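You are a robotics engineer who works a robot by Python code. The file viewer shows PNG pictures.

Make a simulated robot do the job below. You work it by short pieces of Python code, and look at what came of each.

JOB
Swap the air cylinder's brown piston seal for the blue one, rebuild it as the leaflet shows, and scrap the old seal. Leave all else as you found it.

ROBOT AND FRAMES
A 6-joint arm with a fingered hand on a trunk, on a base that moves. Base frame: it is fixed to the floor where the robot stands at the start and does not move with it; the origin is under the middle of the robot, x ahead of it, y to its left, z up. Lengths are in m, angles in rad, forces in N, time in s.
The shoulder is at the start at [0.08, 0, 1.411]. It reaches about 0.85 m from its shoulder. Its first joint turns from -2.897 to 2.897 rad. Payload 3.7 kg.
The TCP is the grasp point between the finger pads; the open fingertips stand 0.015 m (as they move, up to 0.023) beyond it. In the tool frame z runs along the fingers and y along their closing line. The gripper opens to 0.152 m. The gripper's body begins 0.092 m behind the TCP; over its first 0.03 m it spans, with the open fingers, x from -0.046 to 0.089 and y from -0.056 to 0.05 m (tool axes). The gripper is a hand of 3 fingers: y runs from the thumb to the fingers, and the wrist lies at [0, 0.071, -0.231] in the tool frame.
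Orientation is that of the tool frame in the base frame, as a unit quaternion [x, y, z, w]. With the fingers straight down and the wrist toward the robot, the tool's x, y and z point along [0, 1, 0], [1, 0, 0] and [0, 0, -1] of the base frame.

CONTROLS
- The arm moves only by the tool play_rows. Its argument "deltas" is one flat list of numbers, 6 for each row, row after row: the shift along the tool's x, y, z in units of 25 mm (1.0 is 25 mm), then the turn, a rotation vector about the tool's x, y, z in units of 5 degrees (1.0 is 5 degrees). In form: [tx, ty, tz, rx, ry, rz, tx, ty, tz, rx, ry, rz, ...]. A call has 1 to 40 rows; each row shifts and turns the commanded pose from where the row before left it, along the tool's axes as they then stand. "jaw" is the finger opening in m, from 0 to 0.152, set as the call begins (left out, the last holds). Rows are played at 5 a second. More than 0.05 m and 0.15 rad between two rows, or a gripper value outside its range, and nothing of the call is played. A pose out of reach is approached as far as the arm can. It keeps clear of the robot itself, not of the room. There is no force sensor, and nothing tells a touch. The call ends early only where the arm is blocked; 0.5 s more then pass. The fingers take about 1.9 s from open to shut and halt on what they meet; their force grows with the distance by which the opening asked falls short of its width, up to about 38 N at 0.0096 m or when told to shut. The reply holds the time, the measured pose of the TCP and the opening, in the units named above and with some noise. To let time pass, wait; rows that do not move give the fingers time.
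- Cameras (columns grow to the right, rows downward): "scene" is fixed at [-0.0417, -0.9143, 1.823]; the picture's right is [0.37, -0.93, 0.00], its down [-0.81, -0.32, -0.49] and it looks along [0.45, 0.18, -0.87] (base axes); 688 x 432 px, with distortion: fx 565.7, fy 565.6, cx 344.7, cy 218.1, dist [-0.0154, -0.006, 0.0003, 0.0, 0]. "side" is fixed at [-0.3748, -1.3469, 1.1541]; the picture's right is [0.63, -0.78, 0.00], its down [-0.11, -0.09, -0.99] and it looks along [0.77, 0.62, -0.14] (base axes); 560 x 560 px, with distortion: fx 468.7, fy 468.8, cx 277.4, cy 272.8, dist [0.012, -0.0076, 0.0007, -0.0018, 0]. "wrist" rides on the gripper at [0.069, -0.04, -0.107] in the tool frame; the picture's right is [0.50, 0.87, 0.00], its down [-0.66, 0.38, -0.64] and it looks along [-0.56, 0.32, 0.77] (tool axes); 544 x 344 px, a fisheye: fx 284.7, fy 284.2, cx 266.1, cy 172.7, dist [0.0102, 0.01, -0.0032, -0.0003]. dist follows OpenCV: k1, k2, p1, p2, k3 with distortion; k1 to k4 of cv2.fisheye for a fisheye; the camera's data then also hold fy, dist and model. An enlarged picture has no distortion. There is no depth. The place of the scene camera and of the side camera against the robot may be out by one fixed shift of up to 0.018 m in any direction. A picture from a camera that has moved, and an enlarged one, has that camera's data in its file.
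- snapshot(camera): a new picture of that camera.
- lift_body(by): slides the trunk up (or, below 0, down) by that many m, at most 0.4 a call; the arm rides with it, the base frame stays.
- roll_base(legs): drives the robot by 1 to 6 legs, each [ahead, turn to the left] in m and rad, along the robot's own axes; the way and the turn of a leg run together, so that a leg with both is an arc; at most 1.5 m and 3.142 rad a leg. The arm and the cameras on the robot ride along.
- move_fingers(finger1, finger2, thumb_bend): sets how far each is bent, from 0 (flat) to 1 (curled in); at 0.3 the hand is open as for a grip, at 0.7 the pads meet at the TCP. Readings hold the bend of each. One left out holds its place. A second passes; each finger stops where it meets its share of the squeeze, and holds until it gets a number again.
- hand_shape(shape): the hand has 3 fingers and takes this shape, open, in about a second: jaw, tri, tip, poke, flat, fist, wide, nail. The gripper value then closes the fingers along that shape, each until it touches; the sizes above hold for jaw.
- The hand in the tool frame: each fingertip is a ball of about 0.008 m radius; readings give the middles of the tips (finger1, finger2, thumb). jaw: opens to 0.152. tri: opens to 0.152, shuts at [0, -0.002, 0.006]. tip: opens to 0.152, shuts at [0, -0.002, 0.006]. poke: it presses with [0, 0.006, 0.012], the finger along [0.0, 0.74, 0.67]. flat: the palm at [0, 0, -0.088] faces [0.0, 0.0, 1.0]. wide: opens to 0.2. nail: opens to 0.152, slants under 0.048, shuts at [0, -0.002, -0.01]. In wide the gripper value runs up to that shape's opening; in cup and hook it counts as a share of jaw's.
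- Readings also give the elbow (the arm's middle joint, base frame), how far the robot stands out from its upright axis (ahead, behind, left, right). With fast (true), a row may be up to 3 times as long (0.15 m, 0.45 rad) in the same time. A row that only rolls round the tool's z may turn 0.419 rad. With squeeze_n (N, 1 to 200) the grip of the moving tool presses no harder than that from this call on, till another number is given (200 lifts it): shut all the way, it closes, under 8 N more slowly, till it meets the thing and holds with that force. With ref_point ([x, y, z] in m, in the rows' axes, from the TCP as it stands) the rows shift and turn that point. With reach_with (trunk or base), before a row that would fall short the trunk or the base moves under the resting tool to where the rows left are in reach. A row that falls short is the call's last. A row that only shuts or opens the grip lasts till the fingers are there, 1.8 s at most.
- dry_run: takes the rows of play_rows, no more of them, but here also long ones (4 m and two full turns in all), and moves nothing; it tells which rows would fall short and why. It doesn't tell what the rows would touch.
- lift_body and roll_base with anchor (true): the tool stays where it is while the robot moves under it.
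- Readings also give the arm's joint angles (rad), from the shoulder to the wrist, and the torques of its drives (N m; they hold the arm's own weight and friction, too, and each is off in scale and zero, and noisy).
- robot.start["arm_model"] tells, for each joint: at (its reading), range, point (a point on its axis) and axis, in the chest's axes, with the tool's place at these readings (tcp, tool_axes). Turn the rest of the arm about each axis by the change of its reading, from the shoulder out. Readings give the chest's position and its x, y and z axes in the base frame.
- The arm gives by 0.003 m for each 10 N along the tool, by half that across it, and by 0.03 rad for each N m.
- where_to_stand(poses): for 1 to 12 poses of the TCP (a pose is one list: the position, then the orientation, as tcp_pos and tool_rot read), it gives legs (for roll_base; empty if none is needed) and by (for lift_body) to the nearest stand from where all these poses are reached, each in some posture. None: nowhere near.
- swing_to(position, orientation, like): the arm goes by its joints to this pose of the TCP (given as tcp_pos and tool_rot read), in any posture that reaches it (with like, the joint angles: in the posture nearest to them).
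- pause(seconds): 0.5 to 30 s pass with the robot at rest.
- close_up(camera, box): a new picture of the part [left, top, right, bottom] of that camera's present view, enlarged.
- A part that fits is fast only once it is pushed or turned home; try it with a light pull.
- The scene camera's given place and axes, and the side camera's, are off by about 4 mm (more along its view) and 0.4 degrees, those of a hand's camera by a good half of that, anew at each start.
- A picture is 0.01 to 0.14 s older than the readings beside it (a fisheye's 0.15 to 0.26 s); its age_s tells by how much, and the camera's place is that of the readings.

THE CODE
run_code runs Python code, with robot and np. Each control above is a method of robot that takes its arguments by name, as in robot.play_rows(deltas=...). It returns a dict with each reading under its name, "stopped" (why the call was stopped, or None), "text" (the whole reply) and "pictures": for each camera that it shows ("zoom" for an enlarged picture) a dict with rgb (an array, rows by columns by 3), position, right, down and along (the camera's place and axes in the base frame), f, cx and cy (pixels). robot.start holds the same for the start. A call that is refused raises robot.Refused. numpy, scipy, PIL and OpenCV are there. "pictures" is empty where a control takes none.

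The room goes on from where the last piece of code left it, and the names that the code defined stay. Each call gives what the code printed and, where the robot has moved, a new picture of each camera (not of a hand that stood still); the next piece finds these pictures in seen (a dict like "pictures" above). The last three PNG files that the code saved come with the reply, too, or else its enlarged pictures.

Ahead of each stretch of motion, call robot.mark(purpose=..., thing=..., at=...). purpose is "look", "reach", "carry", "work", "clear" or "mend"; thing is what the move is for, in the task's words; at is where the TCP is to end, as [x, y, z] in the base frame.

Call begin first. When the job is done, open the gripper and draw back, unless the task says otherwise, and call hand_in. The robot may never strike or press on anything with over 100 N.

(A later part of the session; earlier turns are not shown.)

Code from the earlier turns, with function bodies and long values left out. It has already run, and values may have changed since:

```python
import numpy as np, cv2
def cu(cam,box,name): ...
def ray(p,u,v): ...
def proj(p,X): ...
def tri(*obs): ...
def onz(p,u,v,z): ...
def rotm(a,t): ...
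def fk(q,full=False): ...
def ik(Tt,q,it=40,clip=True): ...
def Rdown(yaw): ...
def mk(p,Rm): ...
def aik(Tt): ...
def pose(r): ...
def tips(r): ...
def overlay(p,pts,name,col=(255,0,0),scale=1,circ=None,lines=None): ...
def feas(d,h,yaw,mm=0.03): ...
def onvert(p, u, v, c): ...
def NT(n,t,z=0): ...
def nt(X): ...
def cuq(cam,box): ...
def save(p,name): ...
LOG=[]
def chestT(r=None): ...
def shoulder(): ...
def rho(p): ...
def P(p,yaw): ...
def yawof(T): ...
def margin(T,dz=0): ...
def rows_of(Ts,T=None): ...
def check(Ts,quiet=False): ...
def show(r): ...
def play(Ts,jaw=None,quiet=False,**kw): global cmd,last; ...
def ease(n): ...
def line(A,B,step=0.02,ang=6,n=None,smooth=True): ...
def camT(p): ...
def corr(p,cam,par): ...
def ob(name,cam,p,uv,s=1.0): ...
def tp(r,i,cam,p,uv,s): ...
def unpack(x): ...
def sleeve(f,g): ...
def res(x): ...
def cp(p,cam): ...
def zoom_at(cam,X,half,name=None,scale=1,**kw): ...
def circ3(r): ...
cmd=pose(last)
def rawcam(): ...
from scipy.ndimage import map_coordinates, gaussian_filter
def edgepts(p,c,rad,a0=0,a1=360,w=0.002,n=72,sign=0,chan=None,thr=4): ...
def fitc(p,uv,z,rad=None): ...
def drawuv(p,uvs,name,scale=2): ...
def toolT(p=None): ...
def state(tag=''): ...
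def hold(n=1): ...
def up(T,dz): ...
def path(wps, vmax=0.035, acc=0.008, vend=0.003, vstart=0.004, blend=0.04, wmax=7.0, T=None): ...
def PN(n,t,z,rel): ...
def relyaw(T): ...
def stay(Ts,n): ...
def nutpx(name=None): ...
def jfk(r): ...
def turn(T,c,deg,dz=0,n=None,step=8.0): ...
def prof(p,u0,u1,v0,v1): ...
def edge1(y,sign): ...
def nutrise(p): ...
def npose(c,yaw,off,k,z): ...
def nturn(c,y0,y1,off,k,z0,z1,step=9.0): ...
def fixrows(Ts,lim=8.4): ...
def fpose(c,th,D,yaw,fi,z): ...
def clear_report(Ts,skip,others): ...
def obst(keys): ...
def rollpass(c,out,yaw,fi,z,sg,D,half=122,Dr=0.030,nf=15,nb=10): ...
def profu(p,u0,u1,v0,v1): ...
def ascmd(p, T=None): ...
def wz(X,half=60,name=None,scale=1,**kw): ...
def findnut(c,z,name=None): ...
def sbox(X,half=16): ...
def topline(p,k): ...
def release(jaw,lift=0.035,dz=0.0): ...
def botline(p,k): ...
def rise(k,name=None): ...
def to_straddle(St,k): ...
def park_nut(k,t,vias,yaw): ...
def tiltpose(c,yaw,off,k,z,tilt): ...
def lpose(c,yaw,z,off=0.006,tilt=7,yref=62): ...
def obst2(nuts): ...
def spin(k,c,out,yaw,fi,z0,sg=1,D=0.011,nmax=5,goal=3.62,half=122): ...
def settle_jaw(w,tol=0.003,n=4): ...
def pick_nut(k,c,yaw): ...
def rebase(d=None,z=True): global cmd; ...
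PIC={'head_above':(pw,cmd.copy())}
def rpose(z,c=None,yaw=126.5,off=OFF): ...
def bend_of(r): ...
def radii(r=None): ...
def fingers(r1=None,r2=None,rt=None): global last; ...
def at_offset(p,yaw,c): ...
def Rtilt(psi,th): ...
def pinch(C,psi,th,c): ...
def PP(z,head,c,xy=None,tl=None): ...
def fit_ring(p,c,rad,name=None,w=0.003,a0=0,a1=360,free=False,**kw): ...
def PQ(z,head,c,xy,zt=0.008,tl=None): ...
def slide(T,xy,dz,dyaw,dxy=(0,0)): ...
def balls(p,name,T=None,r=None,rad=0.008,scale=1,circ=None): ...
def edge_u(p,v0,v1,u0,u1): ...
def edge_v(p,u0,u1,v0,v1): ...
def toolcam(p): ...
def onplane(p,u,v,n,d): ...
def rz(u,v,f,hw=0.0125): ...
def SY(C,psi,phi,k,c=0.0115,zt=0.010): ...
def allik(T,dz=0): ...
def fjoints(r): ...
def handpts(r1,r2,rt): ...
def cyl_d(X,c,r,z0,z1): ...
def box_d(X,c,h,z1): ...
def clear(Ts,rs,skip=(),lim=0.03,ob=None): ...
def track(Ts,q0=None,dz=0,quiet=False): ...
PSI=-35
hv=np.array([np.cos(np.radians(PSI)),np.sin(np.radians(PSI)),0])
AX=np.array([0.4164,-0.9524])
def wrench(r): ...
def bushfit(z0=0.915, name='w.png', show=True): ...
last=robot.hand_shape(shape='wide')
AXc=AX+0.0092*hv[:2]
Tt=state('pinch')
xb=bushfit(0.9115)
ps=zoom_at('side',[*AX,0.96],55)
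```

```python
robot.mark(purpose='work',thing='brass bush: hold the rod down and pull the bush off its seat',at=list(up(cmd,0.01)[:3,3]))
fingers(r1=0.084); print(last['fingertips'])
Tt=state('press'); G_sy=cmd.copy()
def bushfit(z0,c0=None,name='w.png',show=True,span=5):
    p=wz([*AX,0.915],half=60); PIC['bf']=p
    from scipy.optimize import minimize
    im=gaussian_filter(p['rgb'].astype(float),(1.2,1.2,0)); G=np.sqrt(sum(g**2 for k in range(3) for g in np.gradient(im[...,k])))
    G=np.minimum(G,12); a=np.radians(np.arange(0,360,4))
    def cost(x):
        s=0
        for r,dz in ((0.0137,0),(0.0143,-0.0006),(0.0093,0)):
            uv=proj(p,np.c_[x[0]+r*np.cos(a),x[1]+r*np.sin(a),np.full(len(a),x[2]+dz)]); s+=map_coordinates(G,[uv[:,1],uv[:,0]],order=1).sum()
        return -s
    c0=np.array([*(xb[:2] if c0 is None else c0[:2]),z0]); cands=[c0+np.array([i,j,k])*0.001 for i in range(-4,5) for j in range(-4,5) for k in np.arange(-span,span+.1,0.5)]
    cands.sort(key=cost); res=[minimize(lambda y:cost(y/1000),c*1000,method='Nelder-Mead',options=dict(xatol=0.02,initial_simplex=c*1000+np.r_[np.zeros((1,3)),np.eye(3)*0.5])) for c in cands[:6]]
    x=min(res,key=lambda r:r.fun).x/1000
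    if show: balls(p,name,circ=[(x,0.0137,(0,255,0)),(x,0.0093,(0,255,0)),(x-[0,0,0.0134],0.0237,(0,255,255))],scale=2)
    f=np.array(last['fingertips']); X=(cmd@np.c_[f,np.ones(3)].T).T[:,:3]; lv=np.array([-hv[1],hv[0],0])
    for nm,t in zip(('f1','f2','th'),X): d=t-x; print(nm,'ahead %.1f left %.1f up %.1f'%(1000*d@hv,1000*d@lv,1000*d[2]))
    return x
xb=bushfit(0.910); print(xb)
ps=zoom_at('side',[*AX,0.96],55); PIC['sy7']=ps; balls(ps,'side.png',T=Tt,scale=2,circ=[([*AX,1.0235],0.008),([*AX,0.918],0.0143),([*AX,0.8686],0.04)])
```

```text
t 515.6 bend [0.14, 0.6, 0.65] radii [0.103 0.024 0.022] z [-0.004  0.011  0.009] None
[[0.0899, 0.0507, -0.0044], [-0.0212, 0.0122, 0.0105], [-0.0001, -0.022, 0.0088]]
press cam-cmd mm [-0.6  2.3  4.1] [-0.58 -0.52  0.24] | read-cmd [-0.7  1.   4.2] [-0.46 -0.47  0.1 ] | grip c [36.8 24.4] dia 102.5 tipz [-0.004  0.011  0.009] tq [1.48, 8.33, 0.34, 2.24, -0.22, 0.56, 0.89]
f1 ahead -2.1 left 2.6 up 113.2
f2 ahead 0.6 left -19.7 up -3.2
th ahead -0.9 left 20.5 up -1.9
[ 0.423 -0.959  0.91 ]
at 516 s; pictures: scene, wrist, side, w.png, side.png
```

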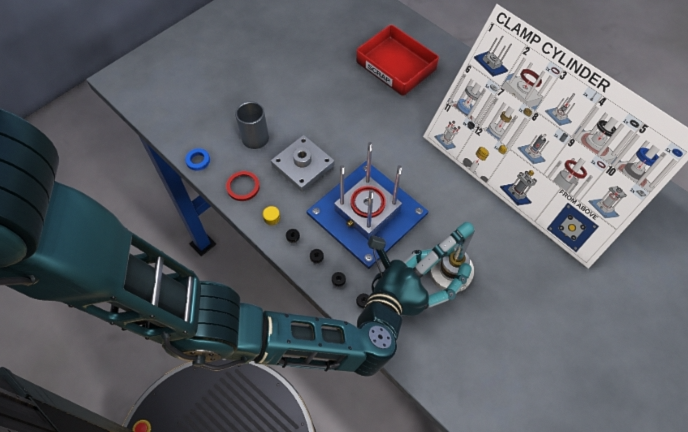

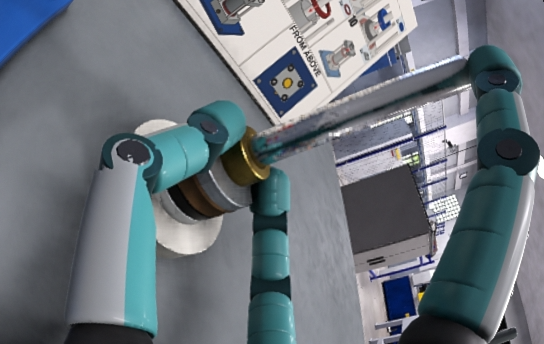

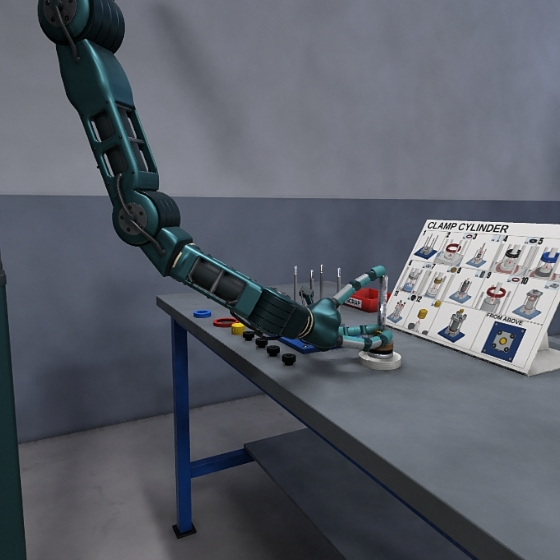

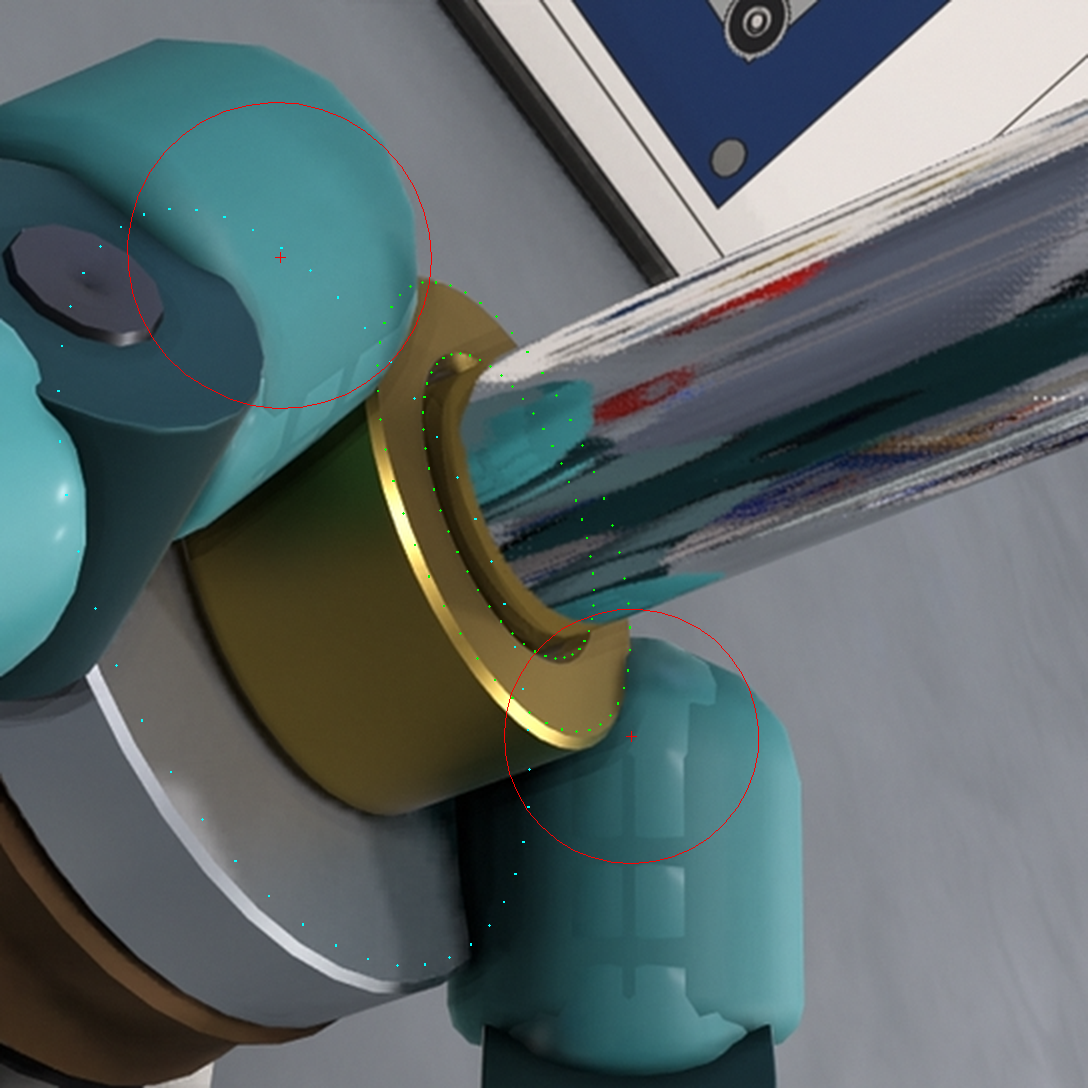

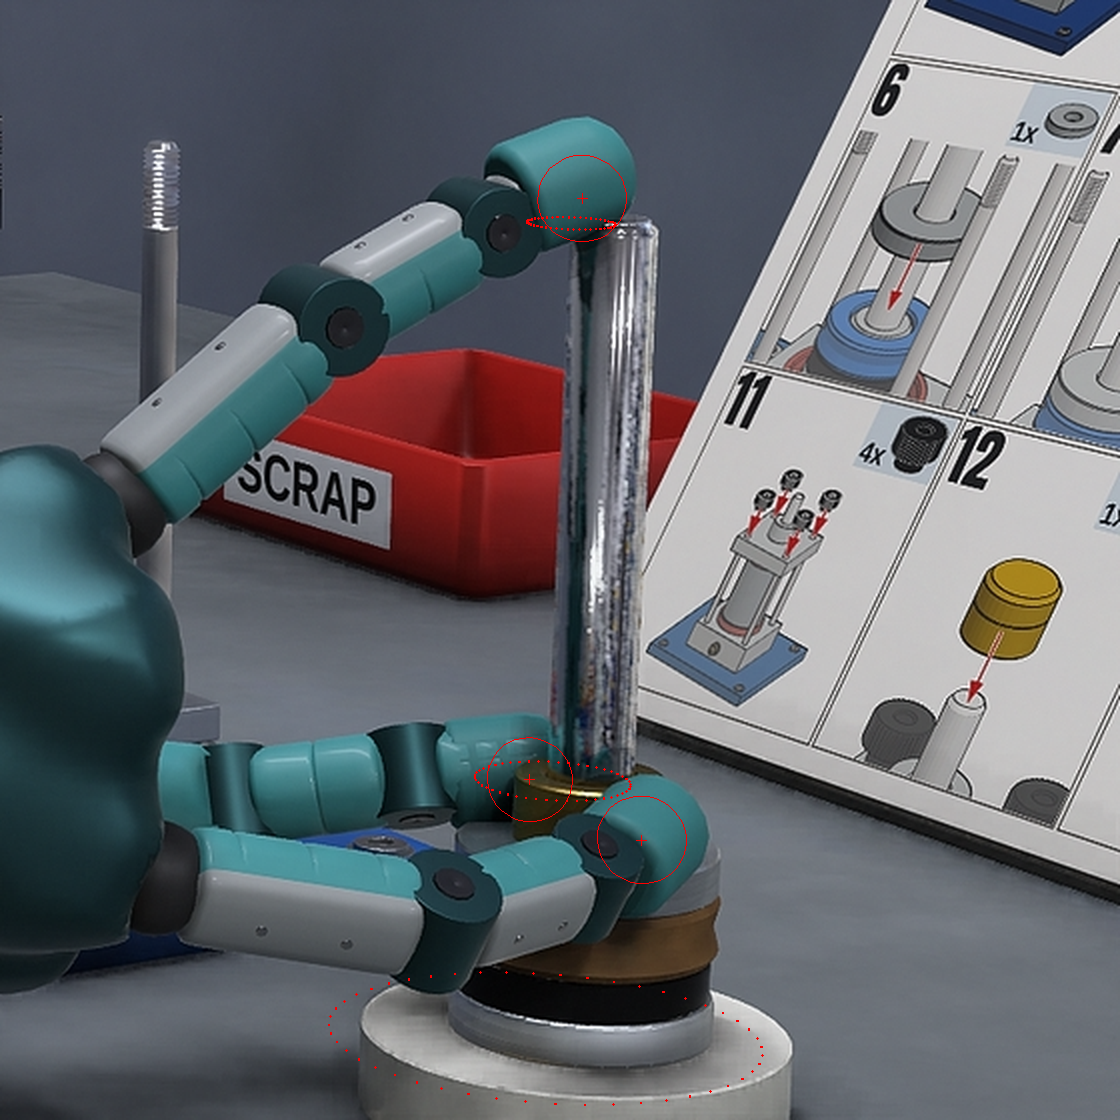

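```python
play(stay([up(cmd,0.0015),up(cmd,0.003),up(cmd,0.0045)],2),quiet=True)
Tt=state('raise'); print(radii(),last['fingertips'])
xb=bushfit(xb[2]+0.003); print(xb)
ps=zoom_at('side',[*AX,0.96],55); PIC['sy8']=ps; balls(ps,'side.png',T=Tt,scale=2,circ=[([*AX,1.0235],0.008),([*AX,0.918],0.0143),([*AX,0.8686],0.04)])
```

```text
raise cam-cmd mm [-1.5  2.1  2.4] [-0.34 -0.5   0.19] | read-cmd [0.4 2.1 1.2] [-0.31 -0.51  0.08] | grip c [35.9 23.9] dia 100.6 tipz [-0.002  0.011  0.009] tq [1.27, 8.84, -0.29, 3.12, -0.1, 0.16, 0.64]
[0.101 0.024 0.022] [[0.0876, 0.0509, -0.0023], [-0.0211, 0.0116, 0.0109], [-0.0001, -0.022, 0.0088]]
f1 ahead -1.0 left 2.6 up 113.6
f2 ahead 0.2 left -17.7 up -1.0
th ahead -1.7 left 21.9 up 0.6
[ 0.423 -0.96   0.912]
at 517 s; pictures: scene, wrist, side, w.png, side.png
```

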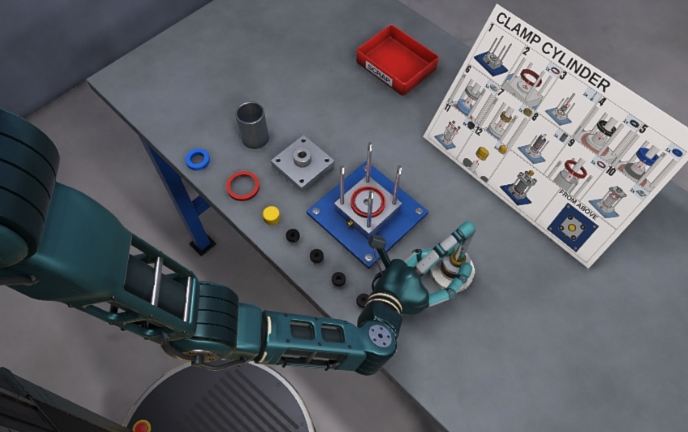

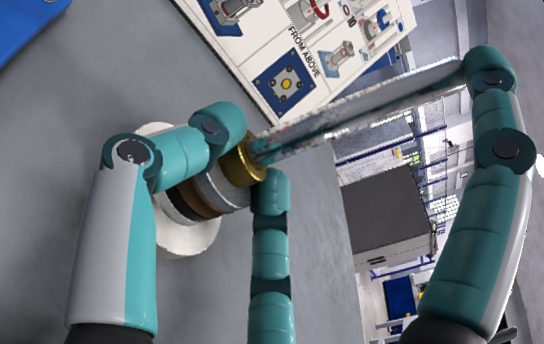

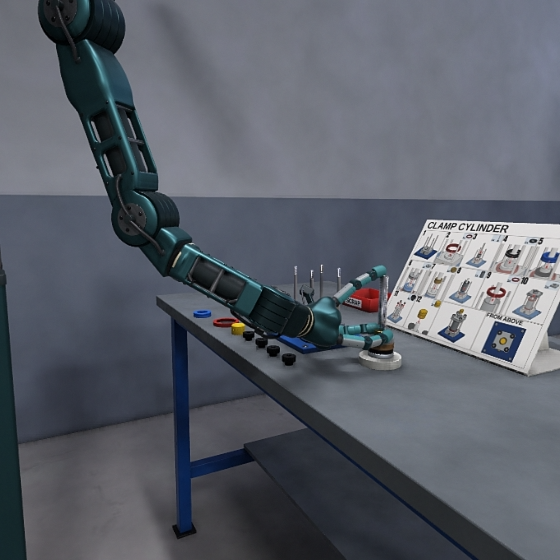

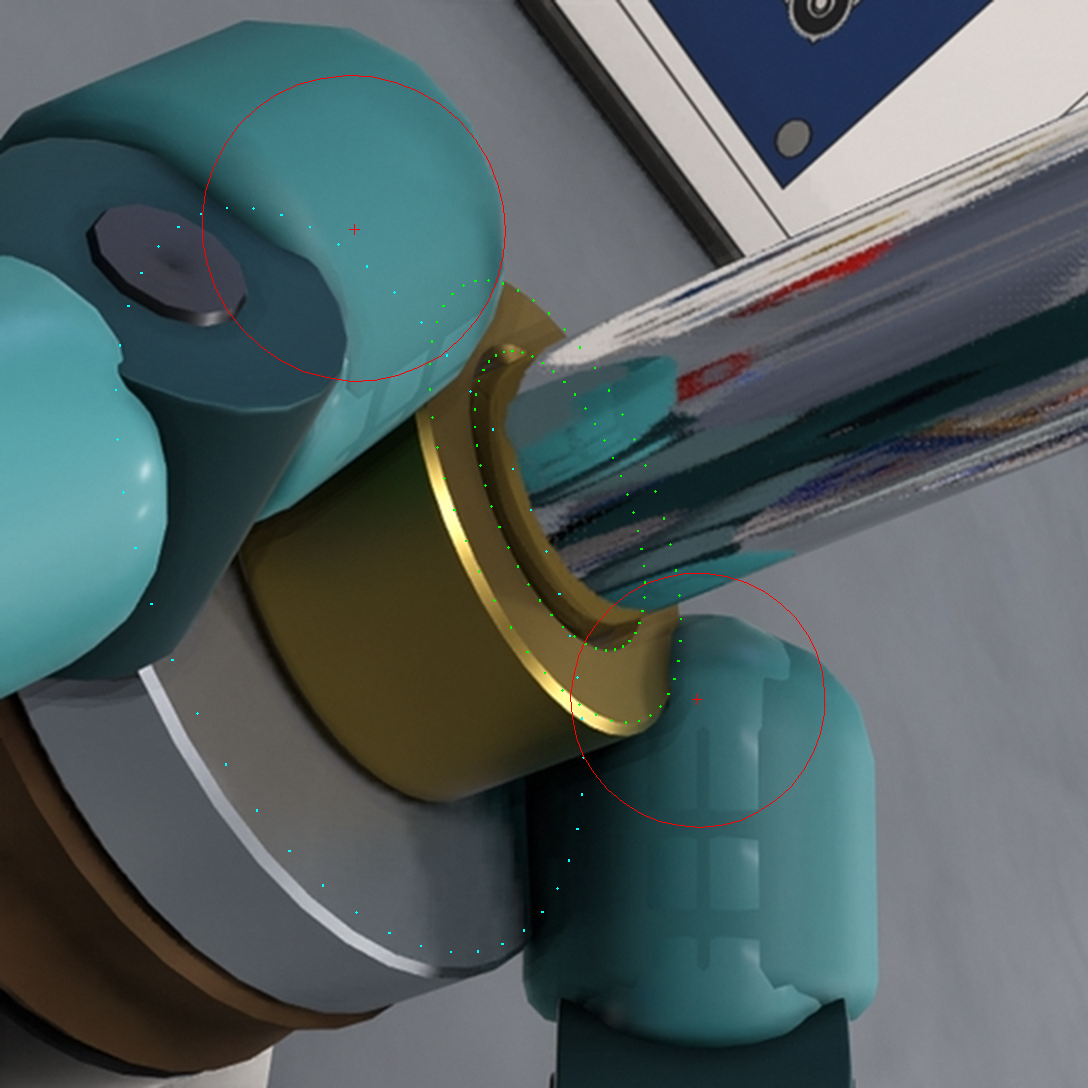

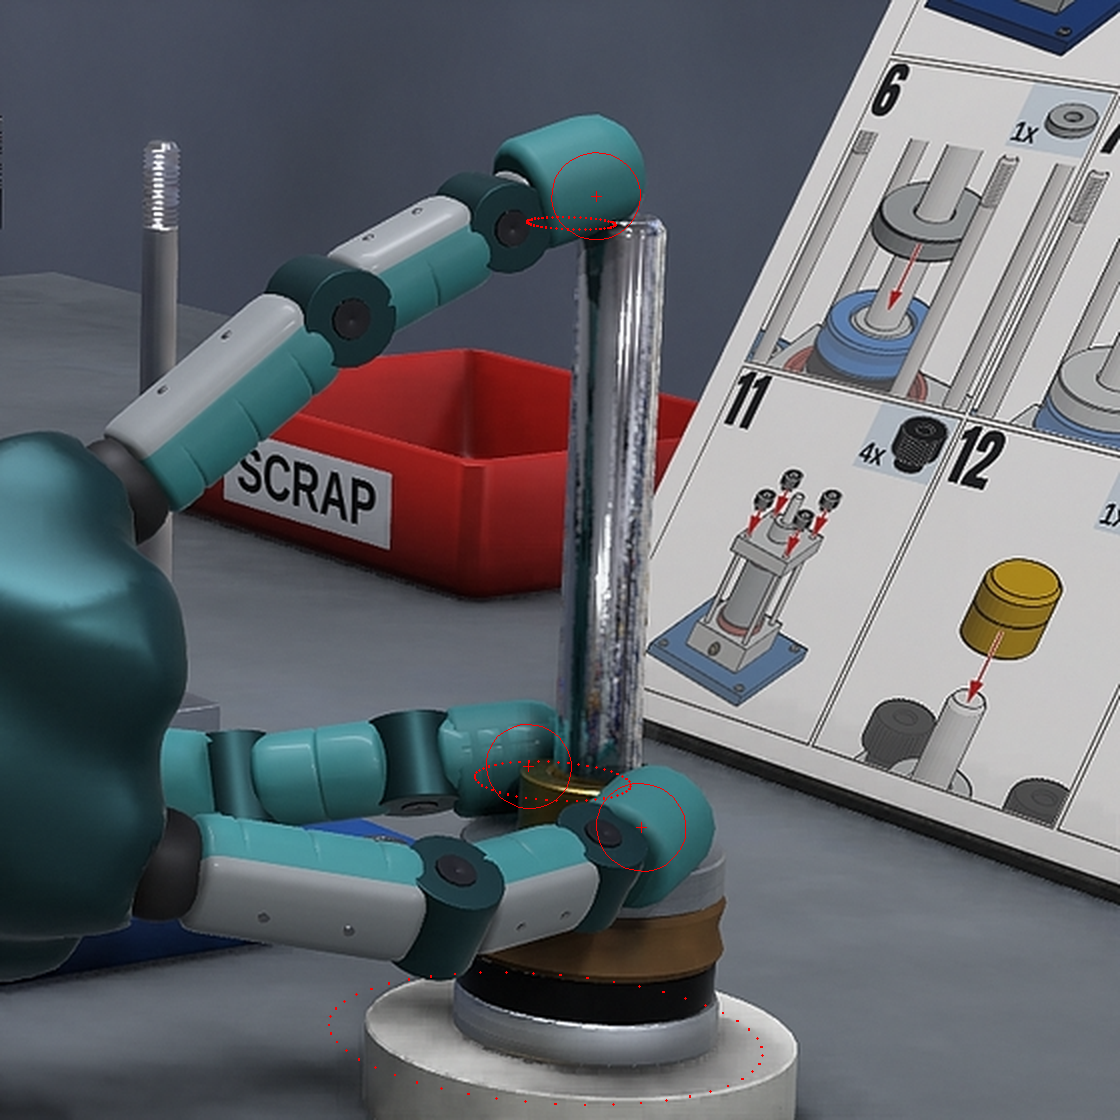

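```python
robot.mark(purpose='mend',thing='brass bush, take it anew with a harder pinch',at=list(cmd[:3,3]))
fingers(r2=0.028,rt=0.028)
AX=np.array([0.4220,-0.9565]); AXc=AX+0.0045*hv[:2]
play(path([SY([*AXc,0.945],PSI,84,'1')],vmax=0.008),quiet=True)
last=robot.hand_shape(shape='wide'); LOG.append(last); print(last['time_s'],radii())
for i in range(4):
    if radii()[0]>0.1085: break
    play(hold(2),quiet=True); print(last['time_s'],radii())
fingers(r2=0.026,rt=0.026)
play(stay(path([SY([*AXc,0.917],PSI,84,'1')],vmax=0.0035,vstart=0.002,vend=0.002),1),quiet=True)
Tt=state('hover'); print(radii(),last['fingertips'])
xb=bushfit(0.9145,AX); print(xb)
ps=zoom_at('side',[*AX,0.96],55); PIC['sy5']=ps; balls(ps,'side.png',T=Tt,scale=2,circ=[([*AX,1.0235],0.008),([*AX,0.918],0.0143),([*AX,0.8686],0.04)])
```

```text
t 517.8 bend [0.18, 0.59, 0.59] radii [0.097 0.03  0.034] z [-0.001  0.005  0.008] None
520.2 [0.07  0.074 0.075]
521.2 [0.109 0.107 0.108]
t 522.4 bend [0.08, 0.56, 0.33] radii [0.109 0.033 0.047] z [-0.009  0.008  0.014] None
hover cam-cmd mm [-0.7  2.2 -1.3] [-0.06 -0.07  0.11] | read-cmd [-0.2  1.9 -2.4] [-0.08  0.02 -0.01] | grip c [39. 23.] dia 111.2 tipz [-0.009  0.006  0.005] tq [0.95, 10.93, 0.21, 4.54, 0.6, -0.22, -0.06]
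[0.109 0.028 0.027] [[0.0941, 0.0548, -0.0094], [-0.0239, 0.0138, 0.0061], [0.0001, -0.0273, 0.0054]]
f1 ahead -1.2 left -0.0 up 124.7
f2 ahead 1.4 left -23.5 up 1.0
th ahead 0.7 left 24.1 up 1.3
[ 0.421 -0.956  0.914]
at 525 s; pictures: scene, wrist, side, w.png, side.png
```

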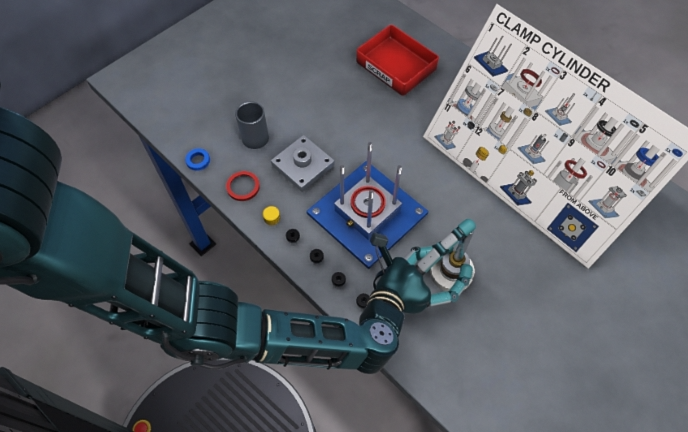

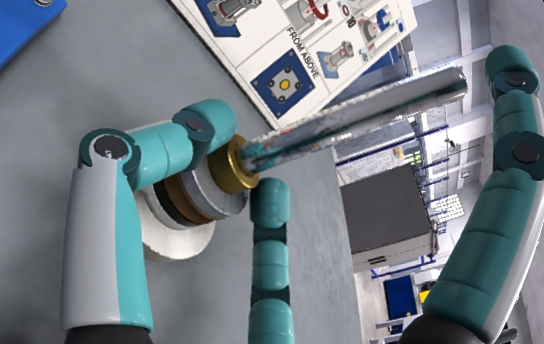

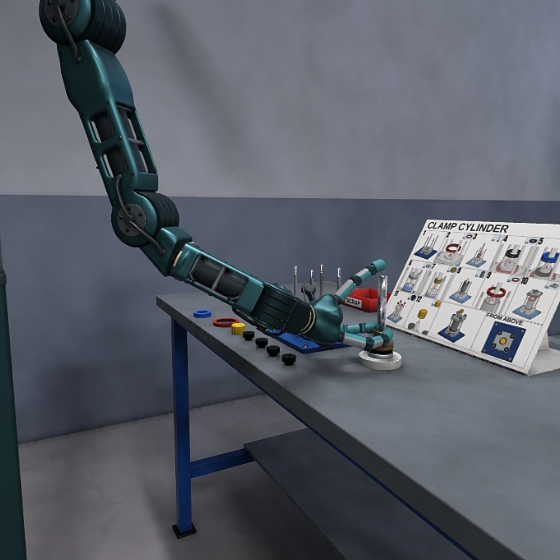

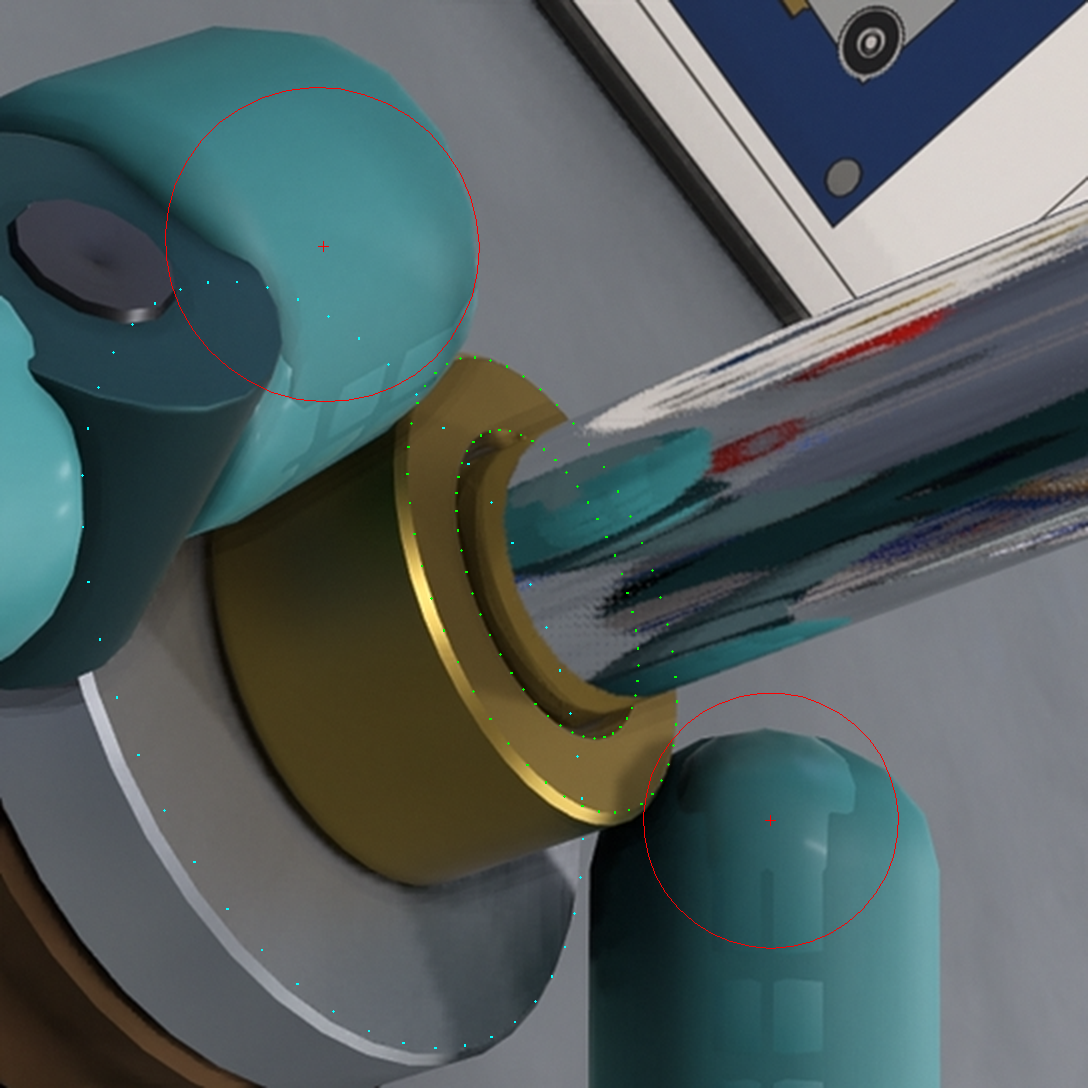

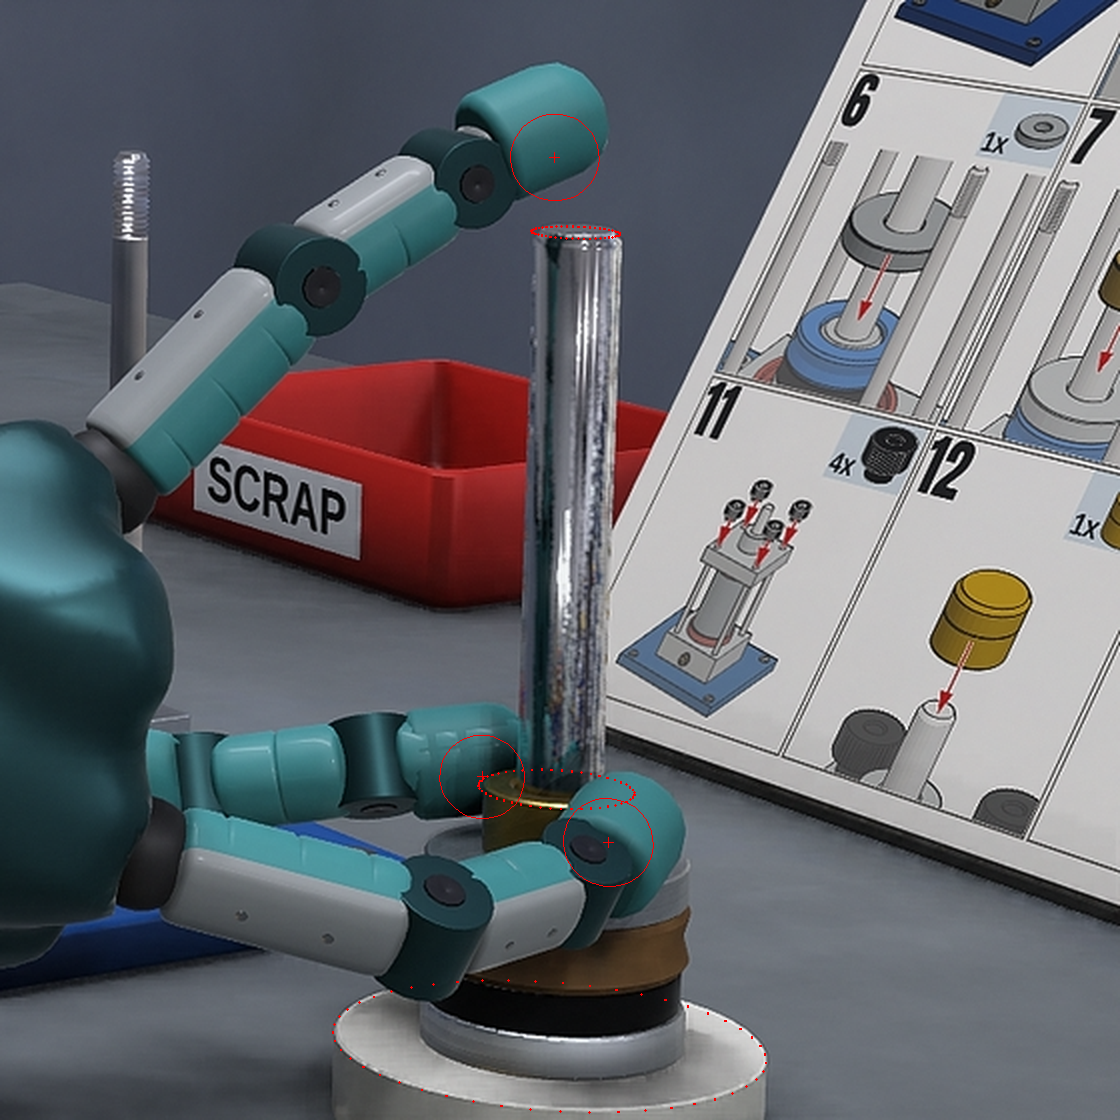

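```python
play(stay(path([SY([*AXc,0.9082],PSI,84,'1')],vmax=0.003,vstart=0.002,vend=0.002),1),quiet=True)
Tt=state('down'); print(radii())
fingers(r2=0.0215); print(last['fingertips'])
fingers(rt=0.011); print(last['fingertips']); play(hold(2),quiet=True)
Tt=state('pinch'); print(radii(),last['fingertips'])
xb=bushfit(0.9115); print(xb)
ps=zoom_at('side',[*AX,0.96],55); PIC['sy6']=ps; balls(ps,'side.png',T=Tt,scale=2,circ=[([*AX,1.0235],0.008),([*AX,0.918],0.0143),([*AX,0.8686],0.04)])
```

```text
down cam-cmd mm [0.9 1.4 4.6] [-0.25 -0.42  0.35] | read-cmd [1.5 1.3 2.6] [-0.18 -0.37  0.11] | grip c [40.  21.8] dia 110.6 tipz [-0.009  0.007  0.005] tq [0.57, 7.29, 0.2, 2.44, -0.37, -0.11, 0.69]
[0.109 0.026 0.027]
t 527.1 bend [0.08, 0.63, 0.59] radii [0.109 0.023 0.028] z [-0.009  0.003  0.005] None
[[0.0941, 0.0548, -0.0094], [-0.0199, 0.012, 0.0028], [0.0002, -0.0277, 0.0054]]
t 528.4 bend [0.08, 0.64, 0.63] radii [0.109 0.021 0.019] z [-0.009  0.004  0.005] None
[[0.0941, 0.0548, -0.0094], [-0.0184, 0.0106, 0.0041], [0.0004, -0.0188, 0.0046]]
pinch cam-cmd mm [0.6 1.8 0.9] [-0.34 -0.07  0.21] | read-cmd [2.4 0.1 0.8] [-0.26 -0.13  0.24] | grip c [38.7 30.4] dia 105.0 tipz [-0.009  0.004  0.004] tq [1.06, 8.03, -0.38, 2.93, 0.27, -0.33, 0.41]
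[0.109 0.021 0.017] [[0.0941, 0.0548, -0.0094], [-0.0184, 0.0106, 0.0041], [0.0007, -0.0166, 0.0041]]
f1 ahead -0.2 left 1.3 up 114.8
f2 ahead 0.8 left -16.7 up -5.5
th ahead 1.1 left 16.4 up -2.5
[ 0.419 -0.957  0.915]
at 529 s; pictures: scene, wrist, side, w.png, side.png
```

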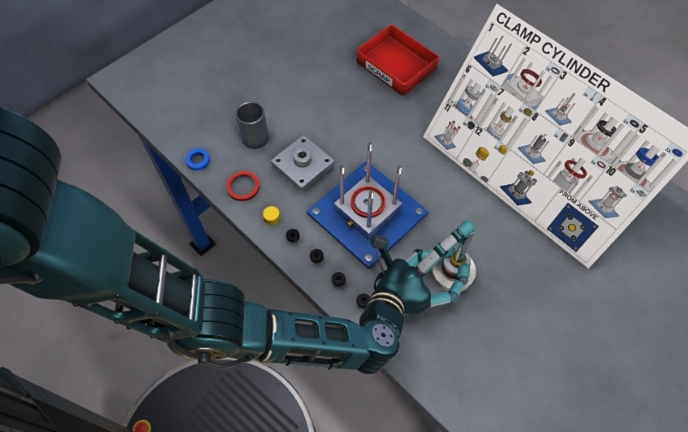

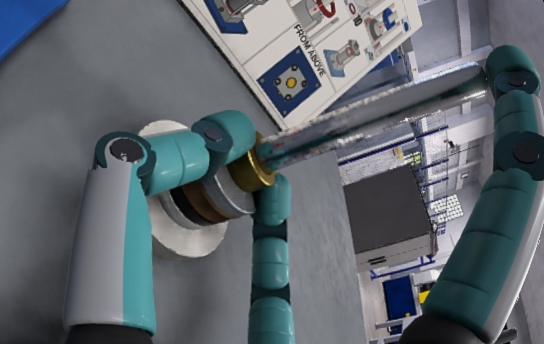

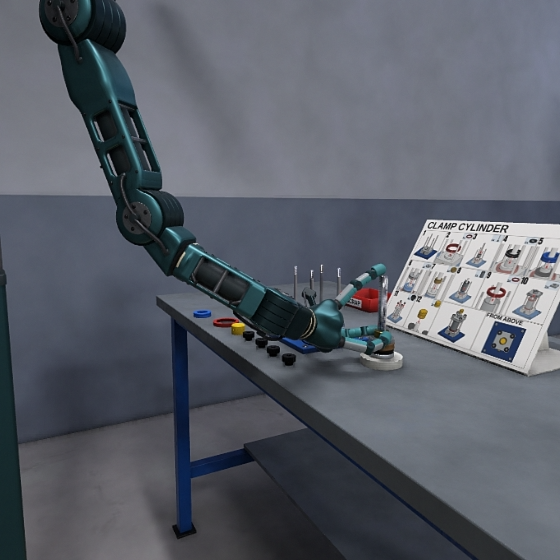

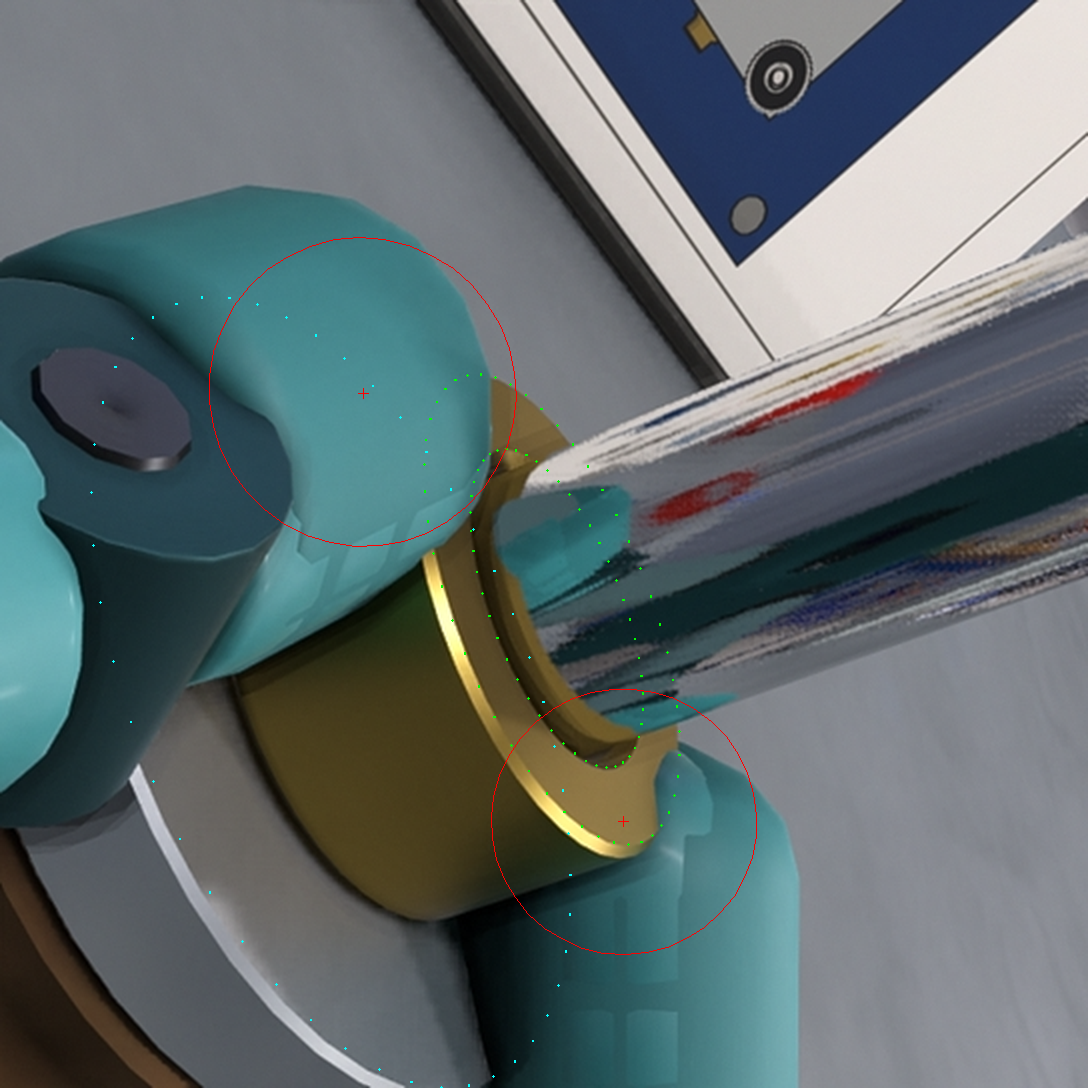

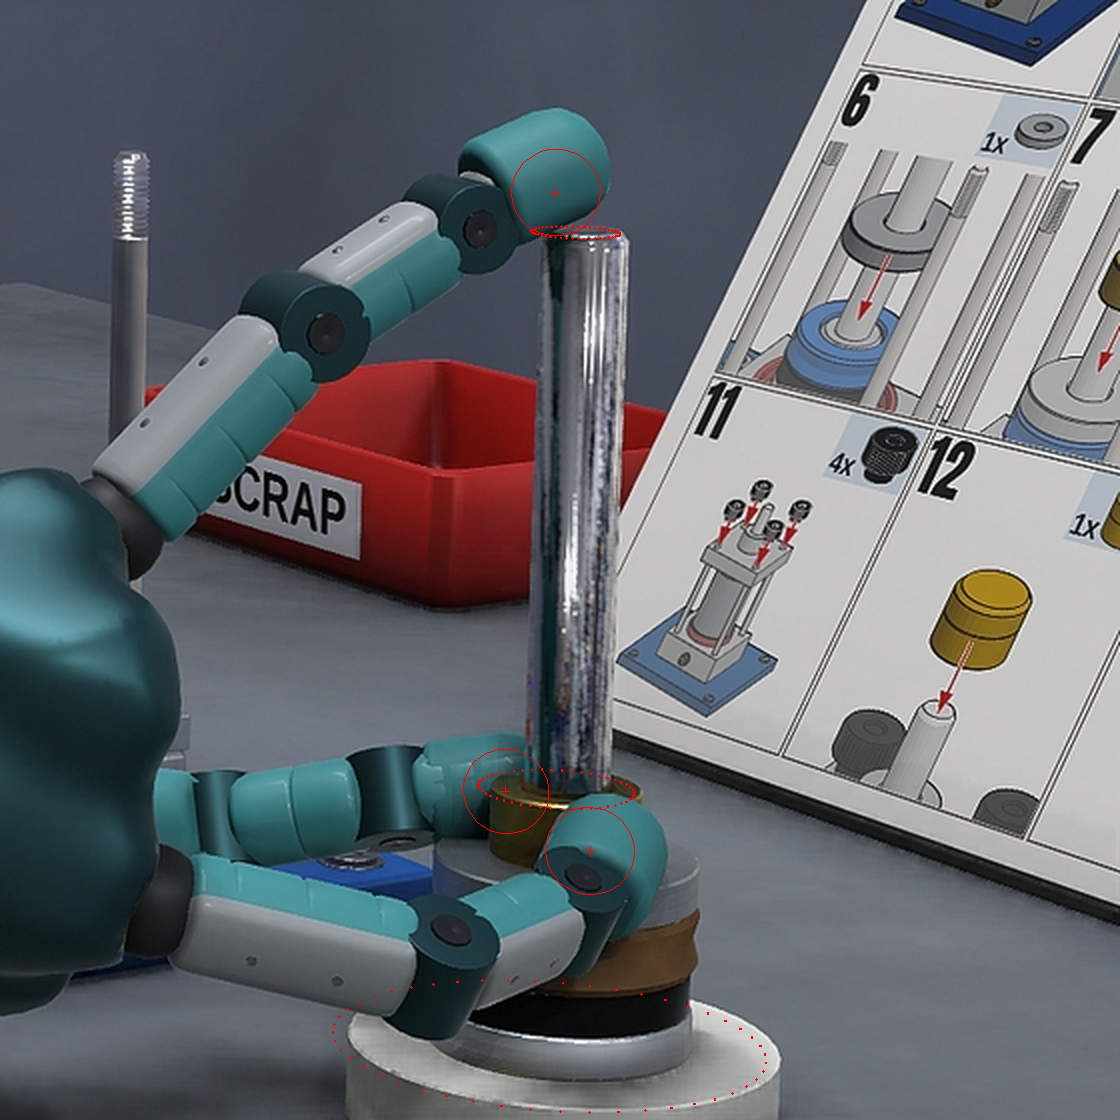

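```python
robot.mark(purpose='work',thing='brass bush: hold the rod down and pull the bush off its seat',at=list(up(cmd,0.01)[:3,3]))
fingers(r1=0.08); print(last['fingertips'])
Tt=state('press'); G_sy=cmd.copy()
xb=bushfit(xb[2]); print(xb)
ps=zoom_at('side',[*AX,0.96],55); PIC['sy7']=ps; balls(ps,'side.png',T=Tt,scale=2,circ=[([*AX,1.0235],0.008),([*AX,0.918],0.0143),([*AX,0.8686],0.04)])
```

```text
t 529.9 bend [0.13, 0.63, 0.64] radii [0.104 0.023 0.017] z [-0.006  0.003  0.004] None
[[0.0902, 0.052, -0.0057], [-0.0203, 0.0111, 0.0034], [0.0007, -0.0166, 0.0041]]
press cam-cmd mm [-0.4  1.5  2.9] [-0.47 -0.44  0.31] | read-cmd [0.9 1.8 2.8] [-0.44 -0.43  0.25] | grip c [35.1 31.3] dia 101.8 tipz [-0.006  0.003  0.004] tq [1.66, 6.11, 0.06, 2.18, -0.43, 0.31, 1.05]
f1 ahead 0.3 left 3.3 up 113.3
f2 ahead -2.7 left -16.6 up -3.2
th ahead -1.6 left 17.9 up 1.1
[ 0.421 -0.959  0.912]
at 530 s; pictures: scene, wrist, side, w.png, side.png
```

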